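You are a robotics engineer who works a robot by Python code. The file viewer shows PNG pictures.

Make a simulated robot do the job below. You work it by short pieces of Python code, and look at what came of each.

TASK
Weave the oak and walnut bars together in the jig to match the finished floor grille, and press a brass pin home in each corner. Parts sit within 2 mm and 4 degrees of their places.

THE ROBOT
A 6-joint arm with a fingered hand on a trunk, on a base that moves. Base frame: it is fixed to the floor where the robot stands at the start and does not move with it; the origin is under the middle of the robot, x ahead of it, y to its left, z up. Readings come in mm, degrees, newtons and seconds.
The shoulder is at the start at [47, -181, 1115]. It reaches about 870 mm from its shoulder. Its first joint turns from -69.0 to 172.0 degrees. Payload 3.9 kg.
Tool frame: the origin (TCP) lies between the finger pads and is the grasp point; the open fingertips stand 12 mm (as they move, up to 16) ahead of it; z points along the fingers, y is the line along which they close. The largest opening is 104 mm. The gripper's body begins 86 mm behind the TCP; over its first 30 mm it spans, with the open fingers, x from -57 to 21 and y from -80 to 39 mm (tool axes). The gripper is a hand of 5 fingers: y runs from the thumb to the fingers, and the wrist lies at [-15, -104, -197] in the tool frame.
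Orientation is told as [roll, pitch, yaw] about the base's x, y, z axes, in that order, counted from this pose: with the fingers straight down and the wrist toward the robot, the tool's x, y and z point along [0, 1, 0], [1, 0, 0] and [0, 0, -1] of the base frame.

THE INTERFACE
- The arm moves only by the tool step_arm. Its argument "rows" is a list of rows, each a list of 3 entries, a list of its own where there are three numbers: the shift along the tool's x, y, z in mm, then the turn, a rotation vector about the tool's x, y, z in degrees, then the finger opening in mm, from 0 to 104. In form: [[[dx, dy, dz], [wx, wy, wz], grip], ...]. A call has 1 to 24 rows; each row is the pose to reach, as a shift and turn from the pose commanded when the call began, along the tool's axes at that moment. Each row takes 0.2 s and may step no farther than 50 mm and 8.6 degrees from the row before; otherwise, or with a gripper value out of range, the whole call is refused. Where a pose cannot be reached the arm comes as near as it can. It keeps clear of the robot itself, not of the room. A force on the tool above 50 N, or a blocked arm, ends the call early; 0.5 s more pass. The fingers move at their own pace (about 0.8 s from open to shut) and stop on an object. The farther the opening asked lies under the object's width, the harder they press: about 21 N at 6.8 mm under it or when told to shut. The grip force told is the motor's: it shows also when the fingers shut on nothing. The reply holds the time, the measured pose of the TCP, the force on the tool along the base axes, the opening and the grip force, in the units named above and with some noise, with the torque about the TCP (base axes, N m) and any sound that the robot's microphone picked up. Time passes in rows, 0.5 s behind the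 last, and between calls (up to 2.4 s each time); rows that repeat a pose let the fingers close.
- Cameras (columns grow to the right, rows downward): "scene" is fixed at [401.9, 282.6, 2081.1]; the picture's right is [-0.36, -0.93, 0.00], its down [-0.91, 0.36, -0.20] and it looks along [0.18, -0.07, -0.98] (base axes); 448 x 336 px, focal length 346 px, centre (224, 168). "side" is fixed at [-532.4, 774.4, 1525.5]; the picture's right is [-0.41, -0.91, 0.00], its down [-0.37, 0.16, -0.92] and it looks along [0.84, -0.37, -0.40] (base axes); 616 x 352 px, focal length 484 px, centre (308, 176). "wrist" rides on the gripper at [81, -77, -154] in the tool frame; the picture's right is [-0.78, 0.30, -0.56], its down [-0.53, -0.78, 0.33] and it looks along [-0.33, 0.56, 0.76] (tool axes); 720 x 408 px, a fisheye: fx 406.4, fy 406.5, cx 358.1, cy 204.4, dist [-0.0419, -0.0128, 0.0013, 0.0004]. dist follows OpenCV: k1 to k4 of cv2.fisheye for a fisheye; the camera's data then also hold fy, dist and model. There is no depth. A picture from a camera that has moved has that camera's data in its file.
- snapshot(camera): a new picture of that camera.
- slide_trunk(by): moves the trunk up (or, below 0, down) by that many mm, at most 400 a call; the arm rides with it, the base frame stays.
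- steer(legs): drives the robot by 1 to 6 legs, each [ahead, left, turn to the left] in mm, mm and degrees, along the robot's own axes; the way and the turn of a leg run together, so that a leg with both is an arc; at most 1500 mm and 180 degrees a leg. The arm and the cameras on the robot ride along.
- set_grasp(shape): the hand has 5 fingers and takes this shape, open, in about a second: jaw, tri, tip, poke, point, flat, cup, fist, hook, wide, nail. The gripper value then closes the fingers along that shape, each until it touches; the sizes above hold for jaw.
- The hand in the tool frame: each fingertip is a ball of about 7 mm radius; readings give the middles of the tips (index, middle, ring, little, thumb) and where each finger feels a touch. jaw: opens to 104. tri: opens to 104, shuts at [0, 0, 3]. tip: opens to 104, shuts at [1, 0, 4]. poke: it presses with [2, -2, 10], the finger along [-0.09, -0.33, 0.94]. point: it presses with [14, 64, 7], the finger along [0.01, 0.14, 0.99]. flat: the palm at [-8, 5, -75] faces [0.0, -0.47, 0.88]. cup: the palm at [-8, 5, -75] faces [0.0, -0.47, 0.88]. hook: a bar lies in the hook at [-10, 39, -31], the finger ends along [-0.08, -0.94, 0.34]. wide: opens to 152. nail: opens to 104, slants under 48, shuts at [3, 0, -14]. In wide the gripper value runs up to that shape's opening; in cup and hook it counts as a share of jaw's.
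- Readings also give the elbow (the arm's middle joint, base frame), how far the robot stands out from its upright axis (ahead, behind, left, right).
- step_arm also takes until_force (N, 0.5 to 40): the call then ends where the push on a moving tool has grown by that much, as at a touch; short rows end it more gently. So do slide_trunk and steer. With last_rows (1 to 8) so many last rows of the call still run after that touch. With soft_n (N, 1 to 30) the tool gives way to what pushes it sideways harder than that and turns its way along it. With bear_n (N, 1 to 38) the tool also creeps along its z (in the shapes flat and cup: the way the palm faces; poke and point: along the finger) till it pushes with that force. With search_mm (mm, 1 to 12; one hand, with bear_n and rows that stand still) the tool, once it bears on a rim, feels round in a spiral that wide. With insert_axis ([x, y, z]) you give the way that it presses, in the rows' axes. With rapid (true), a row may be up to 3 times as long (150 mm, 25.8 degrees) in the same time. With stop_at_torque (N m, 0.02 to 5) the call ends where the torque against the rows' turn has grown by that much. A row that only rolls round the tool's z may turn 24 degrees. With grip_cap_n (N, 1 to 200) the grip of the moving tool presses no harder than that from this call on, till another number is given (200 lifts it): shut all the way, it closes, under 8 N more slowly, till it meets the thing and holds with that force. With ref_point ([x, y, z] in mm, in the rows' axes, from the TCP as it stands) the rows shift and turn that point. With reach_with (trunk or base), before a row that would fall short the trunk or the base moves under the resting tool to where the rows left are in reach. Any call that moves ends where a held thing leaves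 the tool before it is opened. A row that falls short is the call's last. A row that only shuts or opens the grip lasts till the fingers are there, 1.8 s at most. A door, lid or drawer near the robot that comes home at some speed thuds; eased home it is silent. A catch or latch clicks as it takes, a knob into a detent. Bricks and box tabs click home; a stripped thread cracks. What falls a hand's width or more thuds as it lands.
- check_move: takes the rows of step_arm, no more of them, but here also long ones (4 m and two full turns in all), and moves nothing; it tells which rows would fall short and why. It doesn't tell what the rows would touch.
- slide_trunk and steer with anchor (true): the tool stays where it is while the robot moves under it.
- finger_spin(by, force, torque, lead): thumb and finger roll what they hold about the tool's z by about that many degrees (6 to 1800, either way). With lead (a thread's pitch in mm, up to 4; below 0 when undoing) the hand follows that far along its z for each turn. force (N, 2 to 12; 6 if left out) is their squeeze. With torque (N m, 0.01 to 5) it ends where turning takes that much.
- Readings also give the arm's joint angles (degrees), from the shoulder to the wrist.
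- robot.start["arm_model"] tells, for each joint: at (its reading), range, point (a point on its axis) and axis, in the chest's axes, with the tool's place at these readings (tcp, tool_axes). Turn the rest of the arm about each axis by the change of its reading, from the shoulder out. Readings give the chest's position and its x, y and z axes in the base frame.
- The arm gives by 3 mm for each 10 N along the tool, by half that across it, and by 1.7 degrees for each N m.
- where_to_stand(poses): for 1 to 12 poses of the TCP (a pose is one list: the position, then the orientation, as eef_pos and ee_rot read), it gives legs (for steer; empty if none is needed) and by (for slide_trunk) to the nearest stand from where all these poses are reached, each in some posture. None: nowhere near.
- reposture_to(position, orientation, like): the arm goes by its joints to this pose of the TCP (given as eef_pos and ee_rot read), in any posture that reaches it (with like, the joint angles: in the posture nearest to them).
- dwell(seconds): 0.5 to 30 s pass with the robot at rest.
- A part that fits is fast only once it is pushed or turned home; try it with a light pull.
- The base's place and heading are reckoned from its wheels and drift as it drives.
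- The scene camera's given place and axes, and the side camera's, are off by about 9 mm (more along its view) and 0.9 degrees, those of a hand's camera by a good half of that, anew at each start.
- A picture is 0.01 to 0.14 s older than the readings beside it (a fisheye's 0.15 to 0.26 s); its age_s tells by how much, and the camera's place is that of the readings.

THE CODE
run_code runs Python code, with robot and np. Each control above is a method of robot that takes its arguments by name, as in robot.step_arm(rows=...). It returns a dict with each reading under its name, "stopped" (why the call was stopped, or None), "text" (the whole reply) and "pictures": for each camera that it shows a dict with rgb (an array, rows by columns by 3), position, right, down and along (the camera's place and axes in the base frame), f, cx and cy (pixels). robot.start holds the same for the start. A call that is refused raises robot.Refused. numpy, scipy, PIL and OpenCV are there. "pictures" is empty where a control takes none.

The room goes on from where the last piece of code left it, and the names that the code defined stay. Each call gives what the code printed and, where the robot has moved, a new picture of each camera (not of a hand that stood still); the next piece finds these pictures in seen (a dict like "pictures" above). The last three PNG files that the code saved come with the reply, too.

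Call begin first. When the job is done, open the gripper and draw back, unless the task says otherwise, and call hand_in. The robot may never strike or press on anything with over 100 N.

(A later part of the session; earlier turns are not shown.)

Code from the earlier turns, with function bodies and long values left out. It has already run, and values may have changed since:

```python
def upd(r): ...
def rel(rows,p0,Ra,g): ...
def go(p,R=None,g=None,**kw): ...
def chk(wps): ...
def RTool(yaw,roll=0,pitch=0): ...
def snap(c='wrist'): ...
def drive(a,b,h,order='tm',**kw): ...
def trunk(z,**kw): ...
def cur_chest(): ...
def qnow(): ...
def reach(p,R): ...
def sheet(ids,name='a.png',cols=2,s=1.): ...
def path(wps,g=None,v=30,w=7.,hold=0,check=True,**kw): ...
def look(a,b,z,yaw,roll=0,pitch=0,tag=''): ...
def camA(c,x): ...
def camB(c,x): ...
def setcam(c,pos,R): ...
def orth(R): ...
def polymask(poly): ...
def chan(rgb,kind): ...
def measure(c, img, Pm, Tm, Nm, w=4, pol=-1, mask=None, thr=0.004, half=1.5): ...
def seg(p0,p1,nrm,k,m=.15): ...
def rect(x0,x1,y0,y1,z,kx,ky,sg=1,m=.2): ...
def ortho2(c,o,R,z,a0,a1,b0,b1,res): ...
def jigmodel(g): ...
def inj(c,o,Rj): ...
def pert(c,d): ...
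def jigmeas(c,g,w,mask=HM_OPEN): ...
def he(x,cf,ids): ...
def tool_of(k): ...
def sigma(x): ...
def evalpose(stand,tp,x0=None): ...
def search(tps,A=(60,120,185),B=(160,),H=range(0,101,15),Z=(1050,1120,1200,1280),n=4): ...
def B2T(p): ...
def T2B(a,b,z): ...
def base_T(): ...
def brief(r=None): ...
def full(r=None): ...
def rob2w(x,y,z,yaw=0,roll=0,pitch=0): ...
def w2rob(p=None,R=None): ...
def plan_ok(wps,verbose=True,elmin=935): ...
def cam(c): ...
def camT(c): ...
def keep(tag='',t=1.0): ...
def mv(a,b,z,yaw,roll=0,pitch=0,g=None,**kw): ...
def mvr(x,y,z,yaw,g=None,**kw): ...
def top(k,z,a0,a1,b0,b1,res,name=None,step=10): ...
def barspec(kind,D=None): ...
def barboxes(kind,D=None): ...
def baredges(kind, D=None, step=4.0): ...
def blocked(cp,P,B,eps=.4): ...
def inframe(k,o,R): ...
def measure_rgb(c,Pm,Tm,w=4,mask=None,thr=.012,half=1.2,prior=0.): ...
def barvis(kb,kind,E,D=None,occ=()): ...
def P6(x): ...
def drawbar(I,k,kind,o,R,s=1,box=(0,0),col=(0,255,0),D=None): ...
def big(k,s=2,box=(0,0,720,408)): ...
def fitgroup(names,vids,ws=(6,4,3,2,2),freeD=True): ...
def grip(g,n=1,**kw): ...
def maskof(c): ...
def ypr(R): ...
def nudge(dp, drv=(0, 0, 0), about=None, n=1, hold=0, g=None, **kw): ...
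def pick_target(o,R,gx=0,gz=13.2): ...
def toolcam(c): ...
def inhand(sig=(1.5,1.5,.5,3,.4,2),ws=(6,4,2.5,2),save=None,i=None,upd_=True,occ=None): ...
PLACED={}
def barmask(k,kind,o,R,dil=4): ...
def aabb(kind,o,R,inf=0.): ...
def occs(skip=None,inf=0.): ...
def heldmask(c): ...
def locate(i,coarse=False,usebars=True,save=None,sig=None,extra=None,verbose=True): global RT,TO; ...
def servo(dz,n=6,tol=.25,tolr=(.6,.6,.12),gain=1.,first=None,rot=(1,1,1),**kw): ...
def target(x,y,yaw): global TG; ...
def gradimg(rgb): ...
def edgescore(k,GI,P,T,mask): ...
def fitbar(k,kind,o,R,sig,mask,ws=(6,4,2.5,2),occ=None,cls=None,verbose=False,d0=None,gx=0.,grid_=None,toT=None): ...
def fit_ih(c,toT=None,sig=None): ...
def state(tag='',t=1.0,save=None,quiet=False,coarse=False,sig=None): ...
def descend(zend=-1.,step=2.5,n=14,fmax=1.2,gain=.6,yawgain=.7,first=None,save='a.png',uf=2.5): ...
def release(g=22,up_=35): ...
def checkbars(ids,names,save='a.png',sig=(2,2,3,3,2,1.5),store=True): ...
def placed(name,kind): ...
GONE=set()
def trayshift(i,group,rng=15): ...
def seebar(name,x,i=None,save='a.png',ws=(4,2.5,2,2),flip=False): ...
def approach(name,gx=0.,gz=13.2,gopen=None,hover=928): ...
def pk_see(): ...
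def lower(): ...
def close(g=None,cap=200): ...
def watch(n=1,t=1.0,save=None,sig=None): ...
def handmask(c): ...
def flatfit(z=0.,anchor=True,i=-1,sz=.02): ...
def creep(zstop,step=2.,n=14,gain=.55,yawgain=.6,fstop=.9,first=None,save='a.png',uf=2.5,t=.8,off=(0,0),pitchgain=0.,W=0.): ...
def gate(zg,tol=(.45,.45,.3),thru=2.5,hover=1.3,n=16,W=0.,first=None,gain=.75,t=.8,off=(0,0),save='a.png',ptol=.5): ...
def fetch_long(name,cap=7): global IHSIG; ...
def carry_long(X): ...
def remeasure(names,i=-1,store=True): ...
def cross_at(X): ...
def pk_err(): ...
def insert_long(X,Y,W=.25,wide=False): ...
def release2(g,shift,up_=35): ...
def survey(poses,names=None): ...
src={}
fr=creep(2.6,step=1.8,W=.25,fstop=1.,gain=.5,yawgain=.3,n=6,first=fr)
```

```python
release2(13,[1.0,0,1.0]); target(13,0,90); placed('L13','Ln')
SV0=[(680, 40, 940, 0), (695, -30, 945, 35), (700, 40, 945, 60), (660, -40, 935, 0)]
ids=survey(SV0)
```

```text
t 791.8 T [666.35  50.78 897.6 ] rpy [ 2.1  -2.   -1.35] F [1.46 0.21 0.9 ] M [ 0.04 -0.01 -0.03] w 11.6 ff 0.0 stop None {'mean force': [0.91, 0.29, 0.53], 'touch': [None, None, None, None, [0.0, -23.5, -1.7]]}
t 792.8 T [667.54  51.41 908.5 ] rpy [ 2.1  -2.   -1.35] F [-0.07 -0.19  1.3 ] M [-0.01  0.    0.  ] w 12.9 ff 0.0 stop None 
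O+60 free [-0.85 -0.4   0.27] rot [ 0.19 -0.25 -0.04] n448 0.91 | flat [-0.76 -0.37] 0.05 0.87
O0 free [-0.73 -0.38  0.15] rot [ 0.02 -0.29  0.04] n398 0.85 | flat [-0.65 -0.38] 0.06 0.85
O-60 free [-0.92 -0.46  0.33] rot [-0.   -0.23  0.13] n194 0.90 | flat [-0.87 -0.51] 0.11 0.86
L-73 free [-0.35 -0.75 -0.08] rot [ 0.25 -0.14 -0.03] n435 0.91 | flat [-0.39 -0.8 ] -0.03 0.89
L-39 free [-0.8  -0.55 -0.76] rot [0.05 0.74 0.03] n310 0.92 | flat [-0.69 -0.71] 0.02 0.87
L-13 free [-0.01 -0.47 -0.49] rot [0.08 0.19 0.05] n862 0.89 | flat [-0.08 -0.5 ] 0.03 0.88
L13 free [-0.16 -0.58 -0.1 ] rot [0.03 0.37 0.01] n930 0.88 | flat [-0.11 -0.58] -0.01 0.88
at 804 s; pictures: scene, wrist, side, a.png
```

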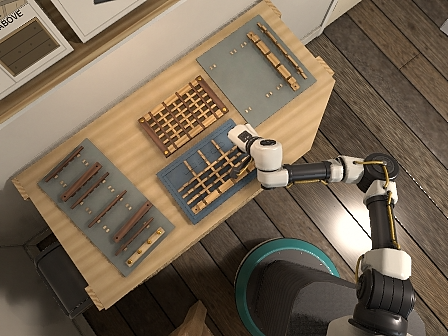

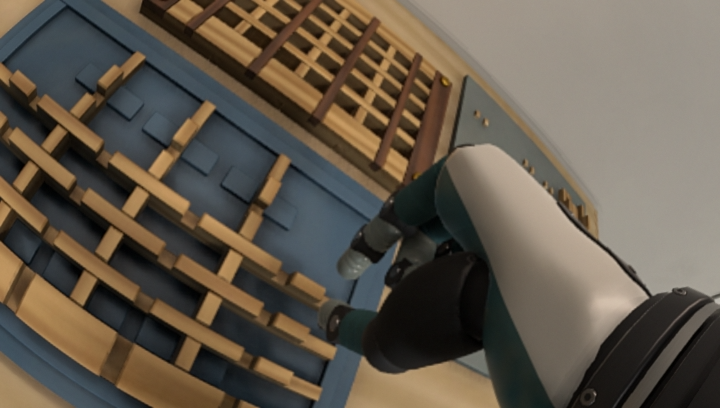

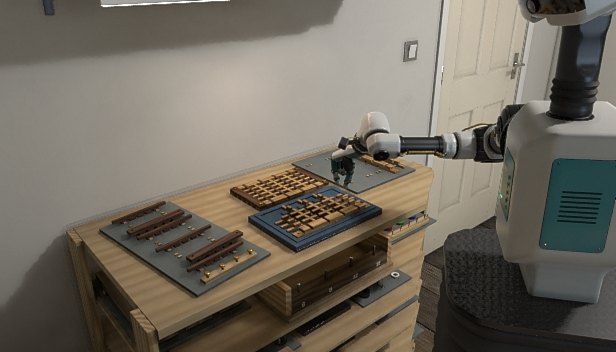

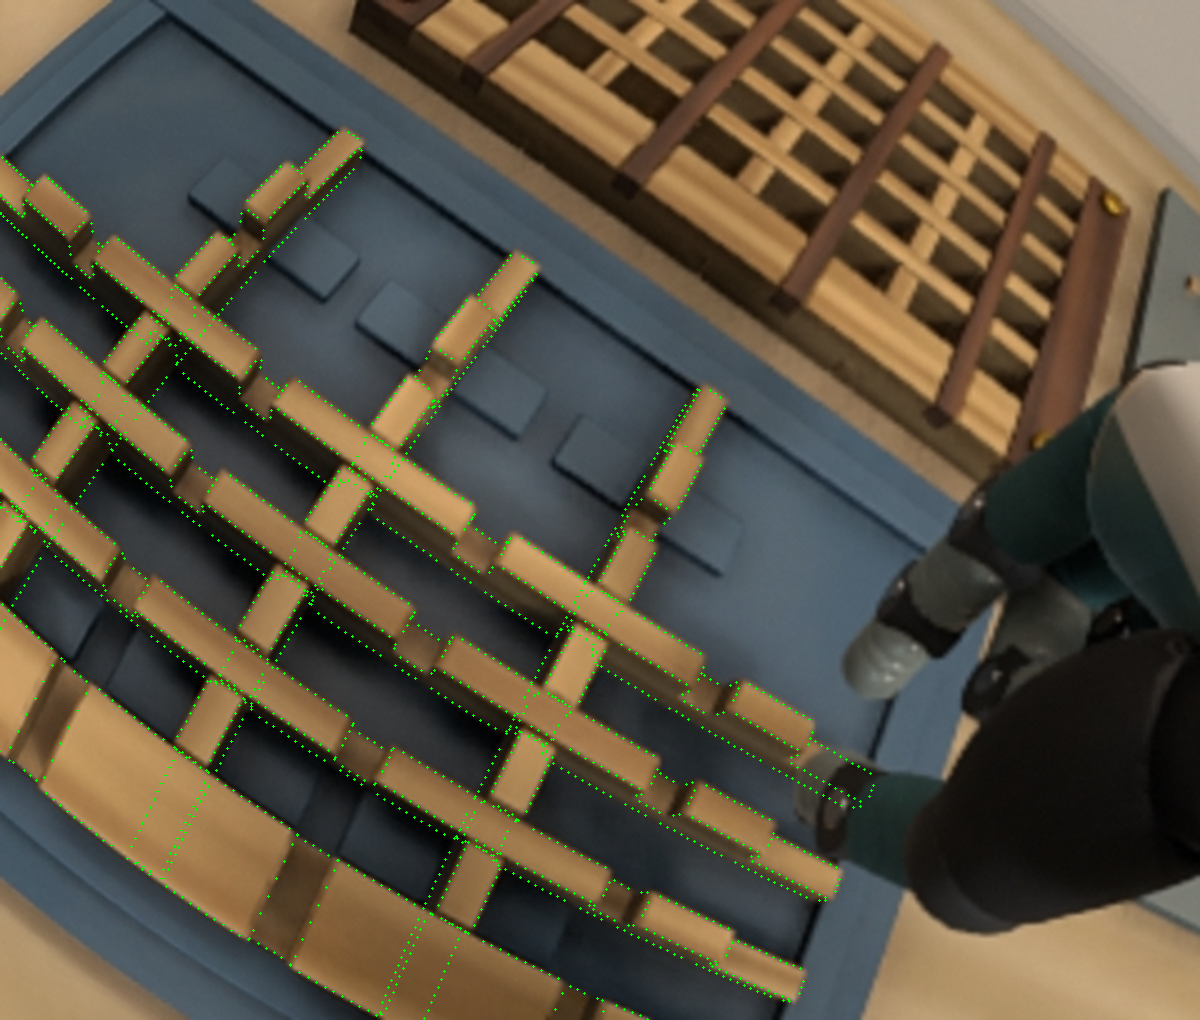

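```python
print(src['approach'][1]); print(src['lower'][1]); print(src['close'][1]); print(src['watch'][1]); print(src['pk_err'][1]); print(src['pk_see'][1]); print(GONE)
fetch_long('L6')
```

```text
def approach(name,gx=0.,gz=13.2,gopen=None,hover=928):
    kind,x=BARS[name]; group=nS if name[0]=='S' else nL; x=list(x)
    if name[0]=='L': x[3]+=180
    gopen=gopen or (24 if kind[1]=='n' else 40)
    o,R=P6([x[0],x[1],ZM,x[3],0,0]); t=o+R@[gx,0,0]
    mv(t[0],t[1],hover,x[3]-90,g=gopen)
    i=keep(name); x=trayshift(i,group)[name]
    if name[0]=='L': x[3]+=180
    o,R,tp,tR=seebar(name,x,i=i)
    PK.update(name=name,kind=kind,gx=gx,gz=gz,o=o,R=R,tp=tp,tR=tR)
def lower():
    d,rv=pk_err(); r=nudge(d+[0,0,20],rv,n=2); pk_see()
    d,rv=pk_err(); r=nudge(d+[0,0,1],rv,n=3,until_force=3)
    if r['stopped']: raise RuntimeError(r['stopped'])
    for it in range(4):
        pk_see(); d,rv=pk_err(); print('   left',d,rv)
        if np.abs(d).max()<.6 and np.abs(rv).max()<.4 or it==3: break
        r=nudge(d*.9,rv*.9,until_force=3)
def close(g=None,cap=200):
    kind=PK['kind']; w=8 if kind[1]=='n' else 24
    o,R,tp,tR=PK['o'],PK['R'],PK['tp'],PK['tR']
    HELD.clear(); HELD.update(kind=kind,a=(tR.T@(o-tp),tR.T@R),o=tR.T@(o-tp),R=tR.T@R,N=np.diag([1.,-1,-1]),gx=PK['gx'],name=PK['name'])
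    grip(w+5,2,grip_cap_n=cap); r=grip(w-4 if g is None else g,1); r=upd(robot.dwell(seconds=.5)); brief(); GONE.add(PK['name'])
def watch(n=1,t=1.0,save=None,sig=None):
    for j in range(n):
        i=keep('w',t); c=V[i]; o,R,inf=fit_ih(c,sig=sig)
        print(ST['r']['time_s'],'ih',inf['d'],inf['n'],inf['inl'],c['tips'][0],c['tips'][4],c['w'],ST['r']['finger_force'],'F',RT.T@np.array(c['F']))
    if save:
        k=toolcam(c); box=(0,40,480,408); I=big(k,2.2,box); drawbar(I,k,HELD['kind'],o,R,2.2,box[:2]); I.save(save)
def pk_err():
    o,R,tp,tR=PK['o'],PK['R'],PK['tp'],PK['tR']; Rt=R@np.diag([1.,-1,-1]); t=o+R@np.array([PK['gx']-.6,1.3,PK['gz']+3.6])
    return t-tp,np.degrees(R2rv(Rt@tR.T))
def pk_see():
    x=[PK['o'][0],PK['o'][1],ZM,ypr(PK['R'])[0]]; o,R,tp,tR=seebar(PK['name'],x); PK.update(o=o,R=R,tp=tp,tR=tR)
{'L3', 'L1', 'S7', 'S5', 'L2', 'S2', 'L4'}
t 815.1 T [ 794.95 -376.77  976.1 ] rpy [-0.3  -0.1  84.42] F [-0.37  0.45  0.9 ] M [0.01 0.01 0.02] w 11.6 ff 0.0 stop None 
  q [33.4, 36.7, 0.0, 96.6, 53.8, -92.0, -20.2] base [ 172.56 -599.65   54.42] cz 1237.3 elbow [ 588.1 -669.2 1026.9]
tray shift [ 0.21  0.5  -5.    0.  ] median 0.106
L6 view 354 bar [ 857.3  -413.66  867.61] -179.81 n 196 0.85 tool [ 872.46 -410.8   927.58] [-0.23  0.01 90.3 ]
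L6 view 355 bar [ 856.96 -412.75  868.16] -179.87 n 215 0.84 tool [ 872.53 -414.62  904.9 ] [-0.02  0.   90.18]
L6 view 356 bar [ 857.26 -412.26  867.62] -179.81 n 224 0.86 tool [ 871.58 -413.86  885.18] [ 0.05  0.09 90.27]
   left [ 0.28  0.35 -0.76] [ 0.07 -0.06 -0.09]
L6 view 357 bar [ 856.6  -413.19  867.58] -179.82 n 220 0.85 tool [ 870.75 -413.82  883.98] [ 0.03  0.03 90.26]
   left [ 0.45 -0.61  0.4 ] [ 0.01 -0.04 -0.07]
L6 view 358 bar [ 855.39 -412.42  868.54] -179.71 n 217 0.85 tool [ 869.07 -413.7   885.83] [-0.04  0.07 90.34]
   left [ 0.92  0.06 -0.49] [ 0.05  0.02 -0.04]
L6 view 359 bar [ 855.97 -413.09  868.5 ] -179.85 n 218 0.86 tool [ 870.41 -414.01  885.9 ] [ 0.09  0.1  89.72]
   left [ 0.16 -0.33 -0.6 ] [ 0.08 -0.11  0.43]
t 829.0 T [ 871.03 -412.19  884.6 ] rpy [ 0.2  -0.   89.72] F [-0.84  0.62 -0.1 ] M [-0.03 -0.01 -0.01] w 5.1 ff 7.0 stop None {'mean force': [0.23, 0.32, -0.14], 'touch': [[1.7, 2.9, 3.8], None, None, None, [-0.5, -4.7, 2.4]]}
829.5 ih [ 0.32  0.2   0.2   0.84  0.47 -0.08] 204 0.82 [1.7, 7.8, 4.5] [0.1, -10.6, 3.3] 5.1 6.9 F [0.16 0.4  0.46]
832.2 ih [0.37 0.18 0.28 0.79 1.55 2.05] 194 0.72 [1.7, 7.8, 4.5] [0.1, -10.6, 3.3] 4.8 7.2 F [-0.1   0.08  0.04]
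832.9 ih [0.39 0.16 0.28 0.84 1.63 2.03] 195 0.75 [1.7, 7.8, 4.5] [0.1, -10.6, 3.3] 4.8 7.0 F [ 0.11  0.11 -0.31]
at 833 s; pictures: scene, wrist, side, a.png
```

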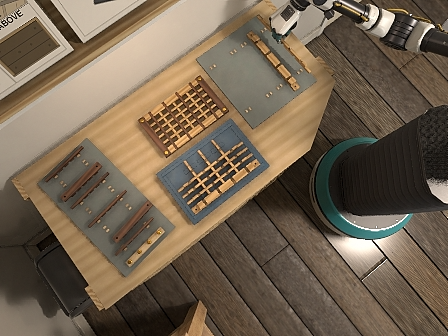

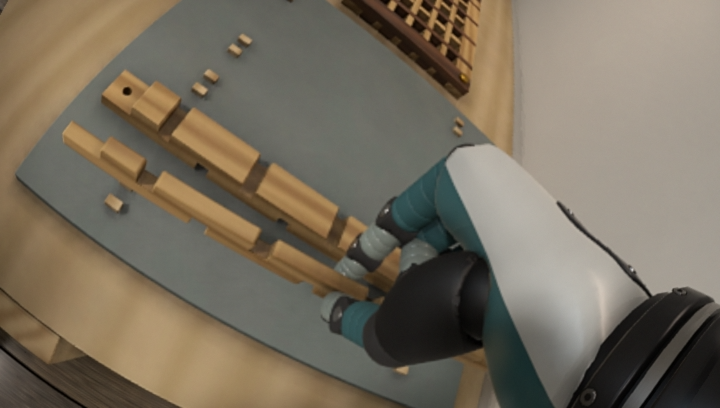

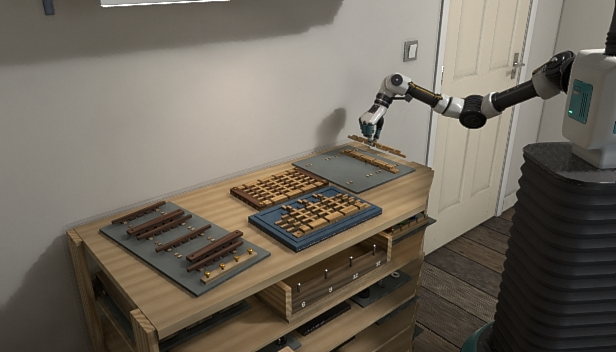

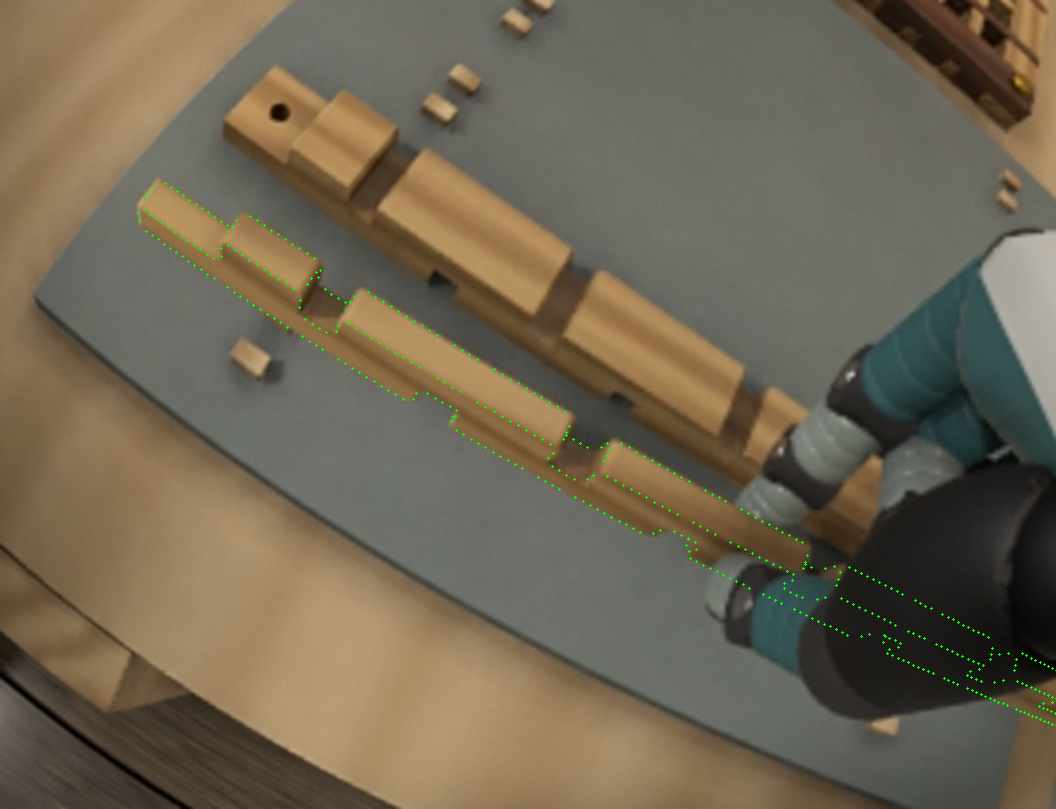

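```python
fr=carry_long(39)
fr=servo(34,n=3,tol=1,tolr=(.5,1.5,.8),t=.8,first=fr,save='a.png')
remeasure(list(PLACED),store=False); cross_at(39)
```

```text
t 843.5 T [713.19  94.95 971.3 ] rpy [0.1  0.   4.72] F [-0.4   0.36  0.  ] M [0.01 0.03 0.01] w 5.2 ff 7.1 stop None {'touch': [[0.7, 3.9, 3.9], None, None, None, [-0.3, -3.7, 2.8]]}
  q [30.3, 25.0, 0.0, 100.9, 6.4, -96.4, 29.0] base [ 37.54 109.87  36.42] cz 1237.8 elbow [382.38 -37.08 987.9 ]
363 err [22.88 38.57 75.32] rot [-2.68  4.19  4.17] | ih [-0.94 -0.51  3.69 -2.41] 0.8 jig 0.89 F [ 0.19  0.13 -0.21]
364 err [-1.31  0.89 34.47] rot [0.   0.42 0.03] | ih [-0.8  -0.49  3.93 -2.24] 0.87 jig 0.88 F [ 0.05  0.1  -0.07]
365 err [-0.22 -0.13 33.73] rot [0.4 0.2 1.3] | ih [-0.72  0.12  3.74 -0.99] 0.88 jig 0.87 F [ 0.18 -0.1  -0.17]
366 err [ 0.03  0.23 34.06] rot [-0.23  0.23  0.36] | ih [-0.74  0.14  3.74 -0.94] 0.89 jig 0.85 F [-0.   -0.04 -0.23]
   O+60 [-0.94 -0.4 ] 0.05 n 41 0.83 sd [0.11 0.07 0.09]
   O0 [-0.9  -0.37] -0.01 n 70 0.86 sd [0.12 0.06 0.08]
   O-60 [-1.09 -0.5 ] 0.07 n 18 0.94 sd [0.19 0.13 0.15]
   L-73 [-0.42 -0.75] -0.02 n 9 1.0 sd [0.11 0.36 0.17]
   L-39 [-0.7  -0.69] 0.03 n 41 0.93 sd [0.11 0.14 0.09]
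   L-13 [-0.03 -0.43] 0.07 n 102 0.87 sd [0.09 0.06 0.04]
   L13 [-0.09 -0.45] -0.02 n 244 0.87 sd [0.08 0.03 0.02]
cross bars at 39 dx [-0.76 -0.65 -0.87] dy [-0.34 -0.34 -0.44]
at 851 s; pictures: scene, wrist, side, a.png
```

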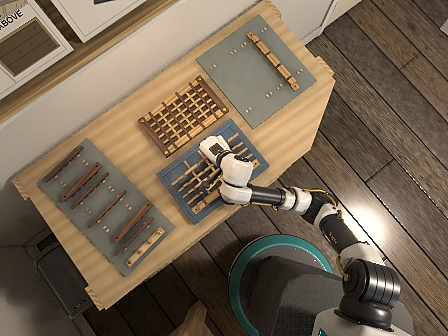

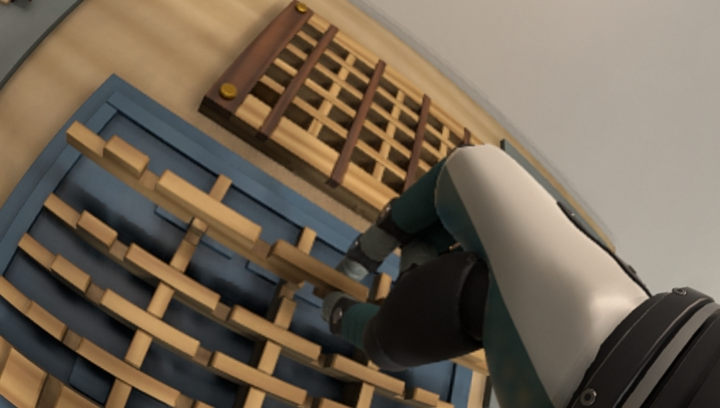

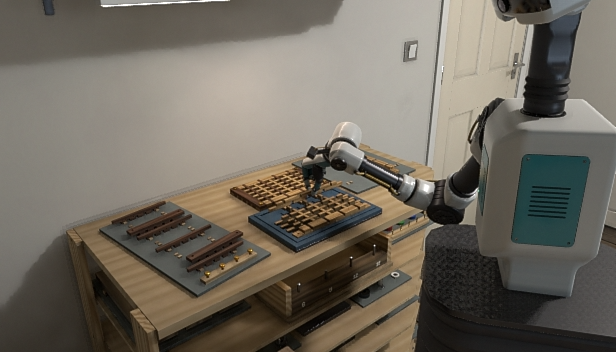

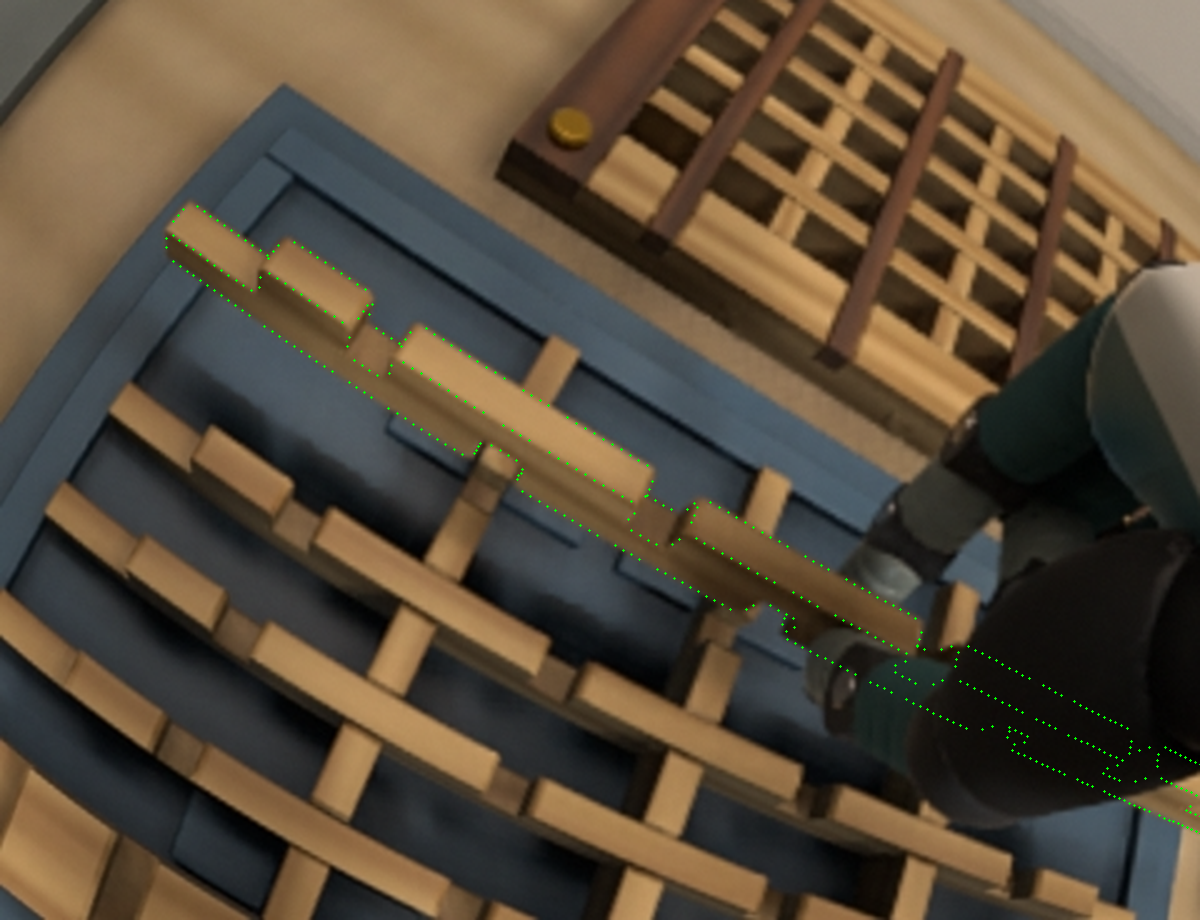

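```python
fr=insert_long(39-0.6,-0.45)
```

```text
367 err [ 0.45  0.6  33.84] rot [-0.11  0.19  0.42] | ih [-0.82  0.14  3.68 -0.88] 0.88 jig 0.85 F [ 0.02  0.09 -0.34]
368 err [ 0.66  0.19 29.51] rot [ 0.07  0.01 -0.17] | ih [-0.63  0.12  3.7  -0.95] 0.86 jig 0.86 F [ 0.07  0.19 -0.47]
369 err [ 0.6  -0.4  25.97] rot [ 0.11  0.15 -0.16] | ih [-0.68  0.15  3.84 -0.95] 0.79 jig 0.85 F [-0.21 -0.03 -0.39]
370 err [ 0.2  -0.77 21.81] rot [ 0.13 -0.07 -0.13] | ih [-0.69  0.14  3.62 -0.93] 0.88 jig 0.86 F [ 0.33  0.03 -0.04]
371 err [ 0.83  0.78 20.47] rot [-0.38 -1.03 -2.49] | ih [-0.56  0.51  2.67 -3.27] 0.85 jig 0.85 F [-0.14 -0.06 -0.14]
372 err [ 0.14 -0.37 20.71] rot [-0.64 -1.53 -0.52] | ih [-0.54  0.49  2.52 -3.29] 0.88 jig 0.85 F [ 0.16  0.03 -0.29]
  go
373 err [-1.15 -0.34 15.66] rot [-0.53 -1.31  0.42] | ih [-0.69  0.45  2.82 -2.35] 0.88 jig 0.86 F [-0.02  0.19 -0.53]
  through
374 err [-0.58 -0.12 13.4 ] rot [-0.91 -0.91  1.28] | ih [-0.68  0.46  3.14 -1.48] 0.87 jig 0.87 F [-0.15  0.14 -0.26]
375 err [-0.07 -0.2  11.96] rot [-1.07 -0.7   0.97] | ih [-0.75  0.46  3.3  -1.04] 0.91 jig 0.84 F [-0.25 -0.15 -0.27]
376 err [ 0.38 -0.25 11.24] rot [-1.16 -0.64  0.34] | ih [-0.77  0.45  3.27 -1.16] 0.89 jig 0.87 F [0.06 0.03 0.1 ]
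377 err [-0.76  0.1  11.51] rot [-0.29 -0.4  -0.14] | ih [-0.79  0.47  3.31 -1.15] 0.87 jig 0.87 F [ 0.39 -0.37 -0.5 ]
378 err [-0.01  0.23 10.7 ] rot [-0.3  -0.4  -0.14] | ih [-0.77  0.46  3.3  -1.16] 0.89 jig 0.87 F [ 0.29 -0.05 -0.25]
  go
379 err [0.36 0.37 6.56] rot [-0.37 -0.41 -0.09] | ih [-0.67  0.48  3.32 -1.1 ] 0.88 jig 0.85 F [-0.2  -0.14 -0.22]
  through
at 868 s; pictures: scene, wrist, side, a.png
```

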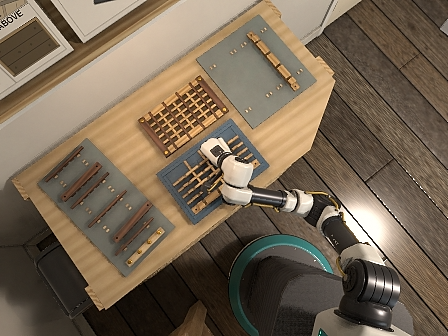

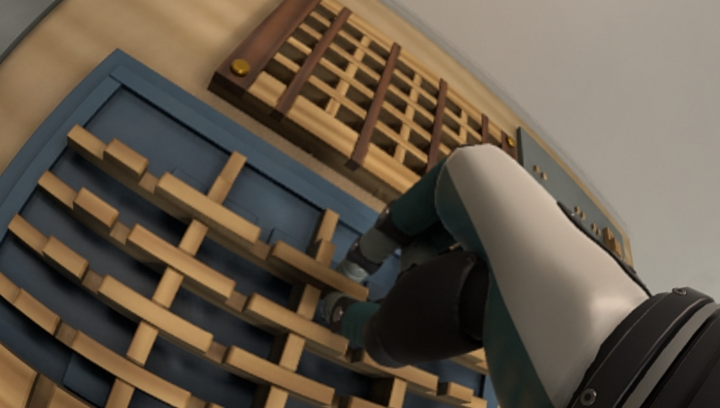

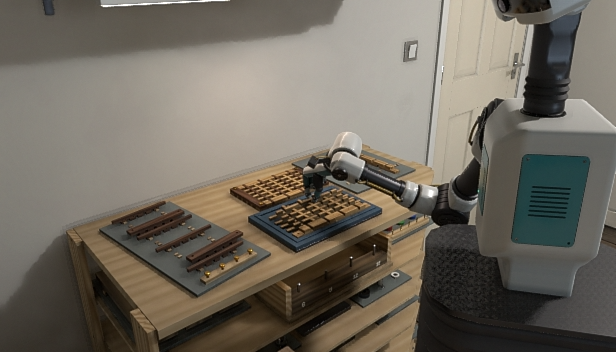

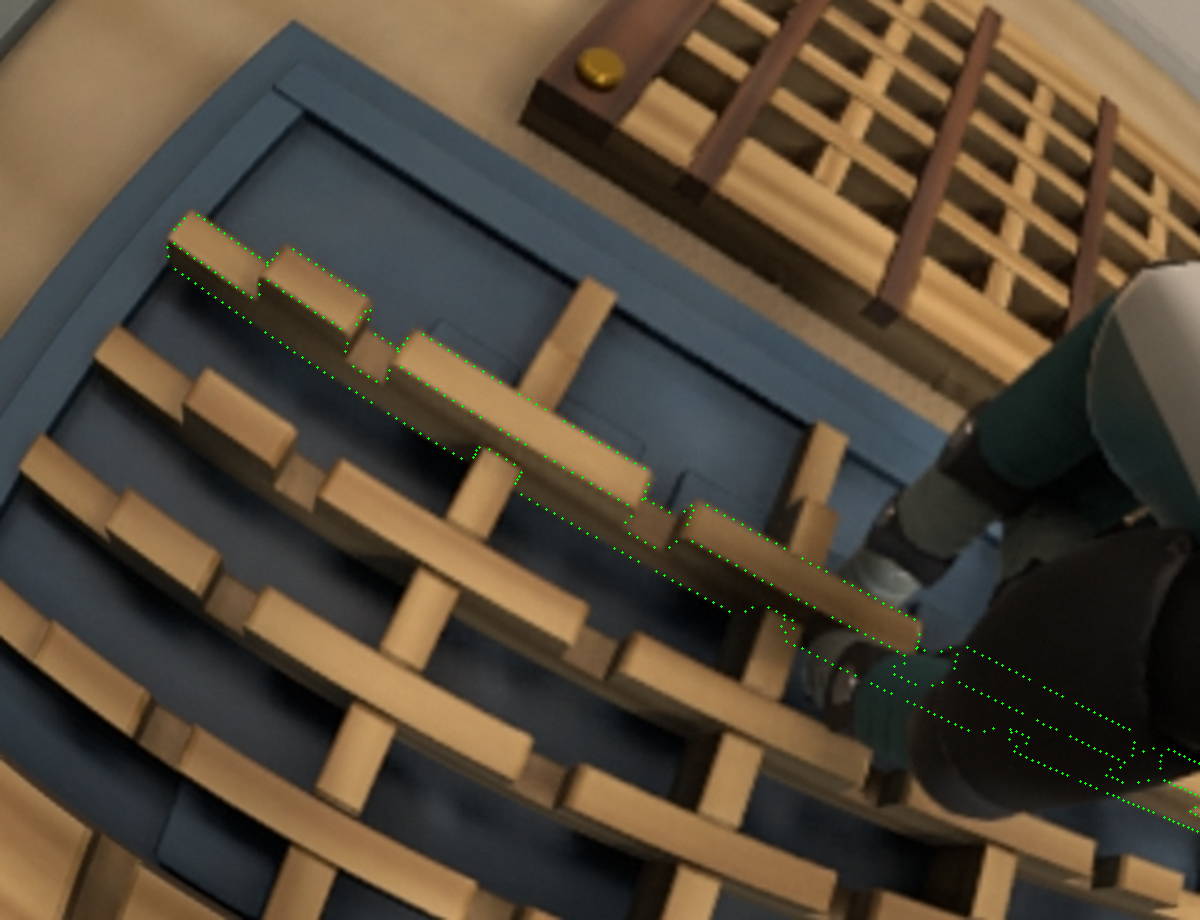

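```python
fr=creep(2.6,step=1.8,W=.25,fstop=1.,gain=.5,yawgain=.3,n=6,first=fr)
```

```text
380 err [ 0.14 -0.27  4.78] rot [ 0.09 -0.3  -0.01] | ih [-0.8   0.42  3.45 -1.04] 0.88 jig 0.86 F [ 0.26 -0.12 -0.09]
381 err [0.22 0.26 2.92] rot [-0.76 -0.   -0.23] | ih [-0.7   0.37  3.67 -1.22] 0.88 jig 0.85 F [-0.07  0.02 -0.11]
at 871 s; pictures: scene, wrist, side, a.png
```

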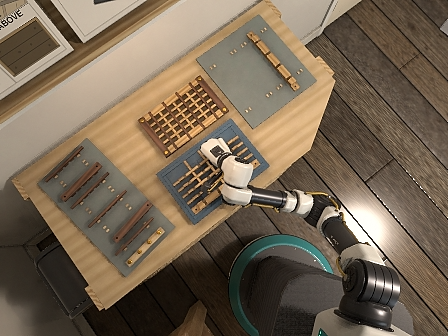

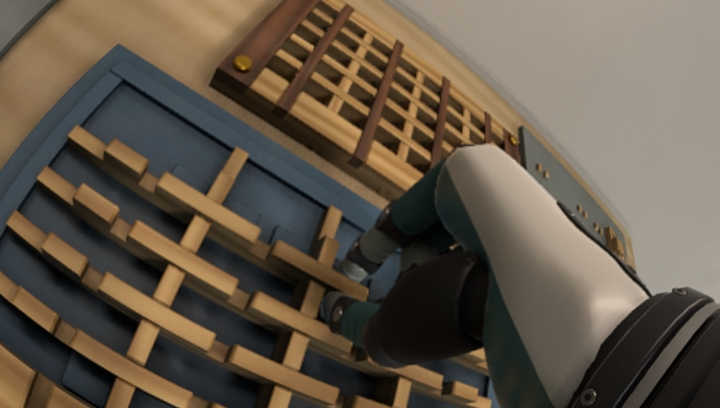

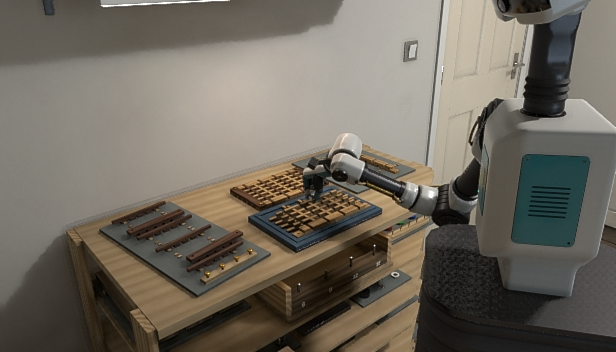

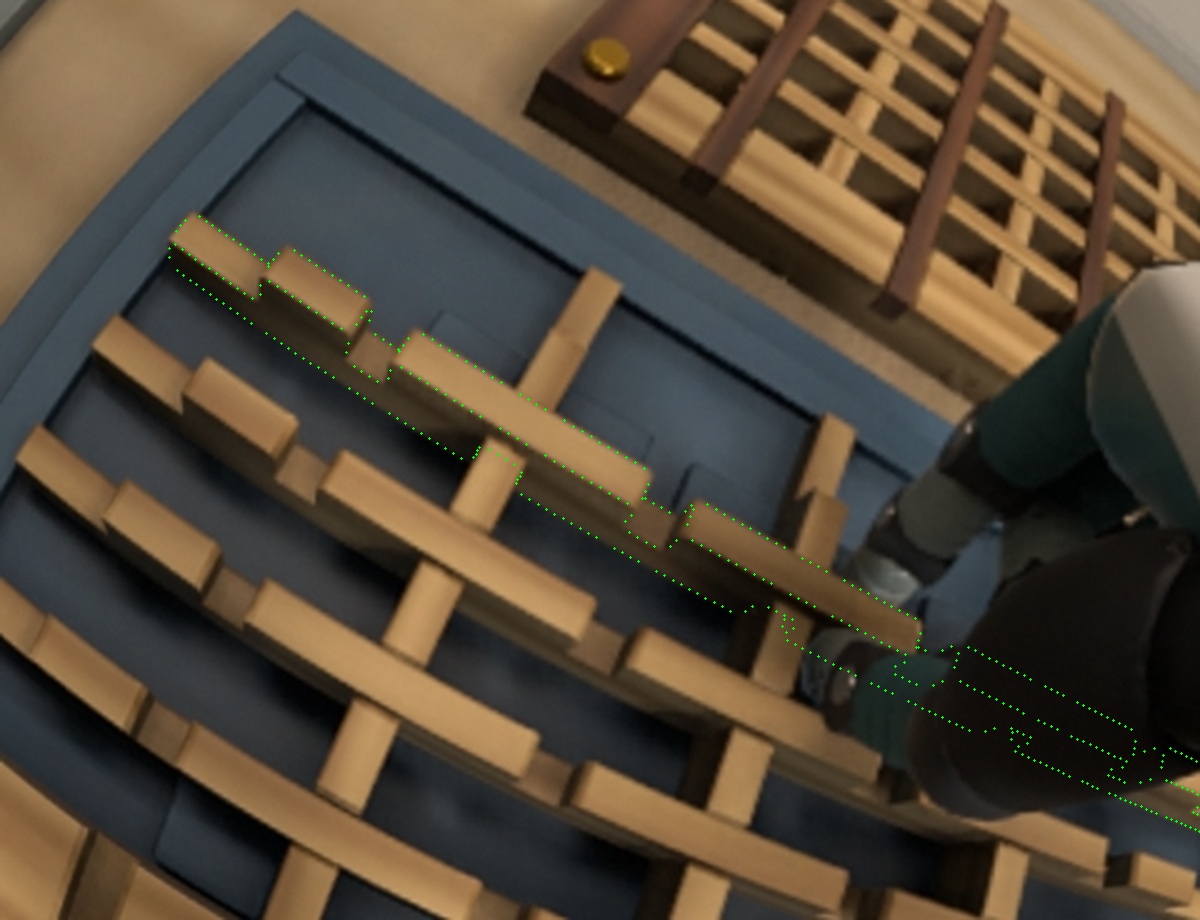

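```python
release2(13,[1.0,0,0.5]); target(39,0,90); placed('L39','Ln')
SV0=[(700, 40, 940, 0), (715, -30, 945, 35), (720, 40, 945, 60), (680, -40, 935, 0)]
ids=survey(SV0)
```

```text
t 872.4 T [693.59  52.61 898.9 ] rpy [ 3.   -4.4  -1.55] F [ 0.89 -0.76 -0.5 ] M [ 0.01 -0.05  0.01] w 12.8 ff 0.0 stop None {'mean force': [0.54, 0.21, 0.12], 'touch': [None, None, None, None, [0.3, -23.1, -0.2]]}
t 873.4 T [693.43  49.89 908.2 ] rpy [ 3.   -4.4  -1.55] F [ 0.08  0.5  -0.3 ] M [0.02 0.02 0.01] w 14.0 ff 0.1 stop None 
plan bad at [715. -30. 945.] [ 0.  0. 35.] e 0.0 m 41 2 sg 21 elbow [ 369.76 -268.97 1152.72]
plan bad at [692.31 -15.56 938.  ] [-0.05 -0.05 17.96] e 0.0 m 32 2 sg 20 elbow [ 359.35 -267.75 1125.33]
O+60 free [-0.8  -0.15  0.32] rot [ 0.23 -0.05  0.04] n189 0.93 | flat [-0.76 -0.11] 0.03 0.87
O0 free [-0.64 -0.16  0.03] rot [ 0.18 -0.19  0.12] n192 0.89 | flat [-0.68 -0.22] 0.12 0.87
O-60 free [-0.58 -0.32 -0.07] rot [-0.01  0.04  0.08] n87 0.90 | flat [-0.59 -0.31] 0.1 0.9
L-73 free [-0.45 -0.55 -0.76] rot [ 0.71 -0.1  -0.2 ] n138 0.90 | flat [-0.33 -0.77] -0.06 0.88
L-39 free [-0.54 -0.21 -1.61] rot [0.77 0.56 0.08] n116 0.88 | flat [-0.42 -0.83] 0.04 0.89
L-13 free [ 0.05 -0.38 -1.38] rot [0.53 0.57 0.1 ] n148 0.90 | flat [ 0.03 -0.73] 0.03 0.83
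L13 free [ 0.06 -0.43 -0.75] rot [0.14 0.59 0.03] n440 0.86 | flat [ 0.03 -0.39] -0.0 0.86
L39 free [ 0.12 -0.42 -0.37] rot [-0.04  0.2   0.  ] n398 0.87 | flat [ 0.03 -0.49] 0.01 0.87
at 880 s; pictures: scene, wrist, side, a.png
```

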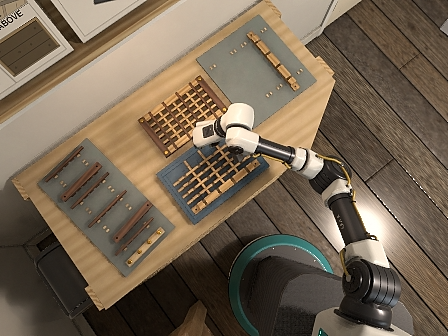

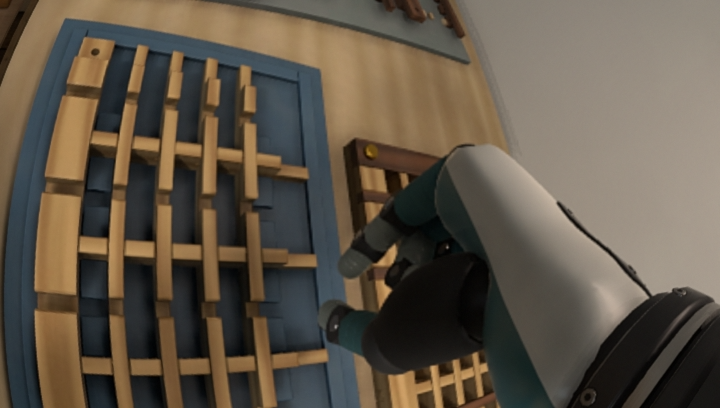

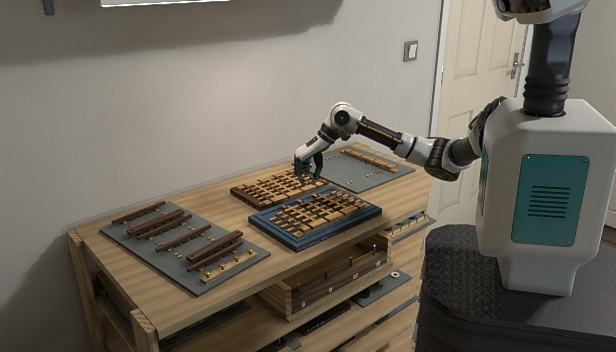

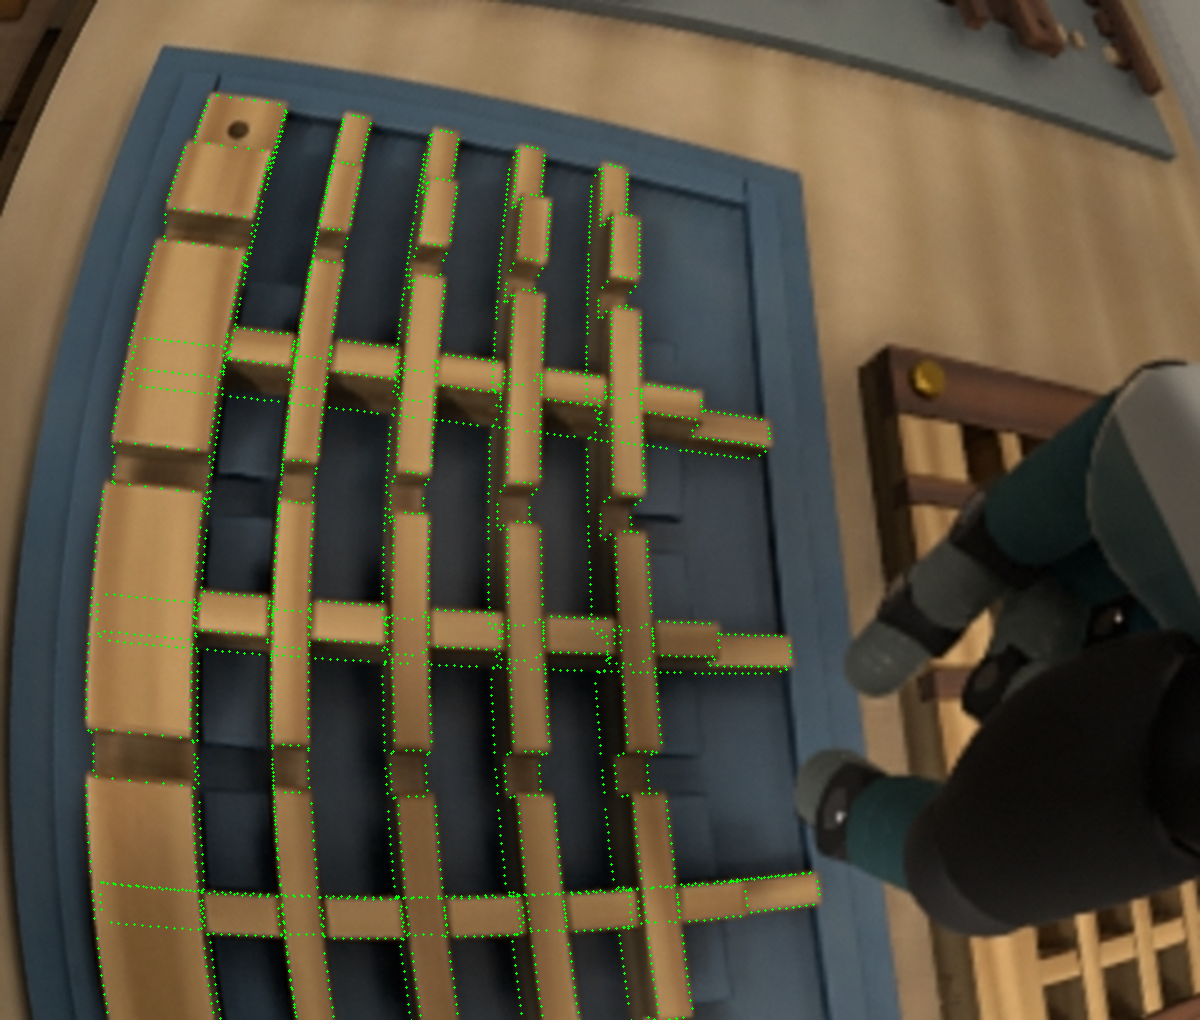

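```python
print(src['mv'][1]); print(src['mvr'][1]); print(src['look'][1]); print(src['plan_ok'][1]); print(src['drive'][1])
fetch_long('L5',cap=9)
```

```text
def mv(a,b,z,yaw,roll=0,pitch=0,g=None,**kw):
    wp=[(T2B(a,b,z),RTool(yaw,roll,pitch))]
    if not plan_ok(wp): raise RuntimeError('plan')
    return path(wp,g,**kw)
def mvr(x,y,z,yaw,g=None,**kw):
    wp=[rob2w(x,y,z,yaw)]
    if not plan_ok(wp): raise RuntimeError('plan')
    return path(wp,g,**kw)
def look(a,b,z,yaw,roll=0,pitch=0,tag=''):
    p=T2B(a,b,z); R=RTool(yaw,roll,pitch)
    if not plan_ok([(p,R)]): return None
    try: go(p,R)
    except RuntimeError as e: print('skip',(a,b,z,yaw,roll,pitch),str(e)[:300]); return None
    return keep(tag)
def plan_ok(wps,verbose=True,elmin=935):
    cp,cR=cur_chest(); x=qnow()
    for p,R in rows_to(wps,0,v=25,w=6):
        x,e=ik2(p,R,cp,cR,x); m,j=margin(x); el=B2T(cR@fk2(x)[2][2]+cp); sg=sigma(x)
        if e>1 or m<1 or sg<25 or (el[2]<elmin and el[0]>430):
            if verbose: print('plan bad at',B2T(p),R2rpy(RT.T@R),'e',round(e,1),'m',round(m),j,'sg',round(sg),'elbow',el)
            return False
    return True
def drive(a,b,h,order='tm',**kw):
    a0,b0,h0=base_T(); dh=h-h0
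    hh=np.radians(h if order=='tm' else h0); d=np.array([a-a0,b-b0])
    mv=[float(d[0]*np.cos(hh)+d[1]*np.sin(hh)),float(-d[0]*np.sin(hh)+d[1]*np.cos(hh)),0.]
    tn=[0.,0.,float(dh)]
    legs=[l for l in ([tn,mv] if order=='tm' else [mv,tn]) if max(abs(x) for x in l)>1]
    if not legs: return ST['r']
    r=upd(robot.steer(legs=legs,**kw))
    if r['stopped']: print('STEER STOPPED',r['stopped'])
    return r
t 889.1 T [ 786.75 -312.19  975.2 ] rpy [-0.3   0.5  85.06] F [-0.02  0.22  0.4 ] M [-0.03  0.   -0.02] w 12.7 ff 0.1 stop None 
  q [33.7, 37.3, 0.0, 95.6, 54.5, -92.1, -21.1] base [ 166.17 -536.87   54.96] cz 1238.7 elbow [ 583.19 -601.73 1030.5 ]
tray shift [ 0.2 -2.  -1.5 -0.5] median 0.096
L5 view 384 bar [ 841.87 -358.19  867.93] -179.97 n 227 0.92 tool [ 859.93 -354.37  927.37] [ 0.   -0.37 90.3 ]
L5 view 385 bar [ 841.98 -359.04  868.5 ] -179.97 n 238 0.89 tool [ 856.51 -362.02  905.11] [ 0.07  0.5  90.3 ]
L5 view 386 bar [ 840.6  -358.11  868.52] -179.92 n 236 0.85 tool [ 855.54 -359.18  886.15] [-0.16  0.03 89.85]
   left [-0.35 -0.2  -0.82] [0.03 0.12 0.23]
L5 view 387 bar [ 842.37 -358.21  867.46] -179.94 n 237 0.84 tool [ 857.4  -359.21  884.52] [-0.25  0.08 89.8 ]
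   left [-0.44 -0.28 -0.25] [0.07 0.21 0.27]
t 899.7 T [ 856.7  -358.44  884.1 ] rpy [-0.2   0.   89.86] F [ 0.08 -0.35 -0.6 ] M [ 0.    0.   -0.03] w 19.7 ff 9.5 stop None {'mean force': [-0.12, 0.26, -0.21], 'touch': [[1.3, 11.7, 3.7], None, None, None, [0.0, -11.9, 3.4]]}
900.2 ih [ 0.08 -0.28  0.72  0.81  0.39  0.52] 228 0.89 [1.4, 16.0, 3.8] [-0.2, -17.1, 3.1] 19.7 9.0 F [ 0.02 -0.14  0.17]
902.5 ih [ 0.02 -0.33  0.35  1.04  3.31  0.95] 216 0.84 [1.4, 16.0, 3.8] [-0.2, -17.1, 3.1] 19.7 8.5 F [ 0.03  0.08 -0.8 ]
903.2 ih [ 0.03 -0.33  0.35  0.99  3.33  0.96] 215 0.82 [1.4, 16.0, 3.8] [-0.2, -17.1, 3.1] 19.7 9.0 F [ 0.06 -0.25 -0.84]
at 903 s; pictures: scene, wrist, side, a.png
```

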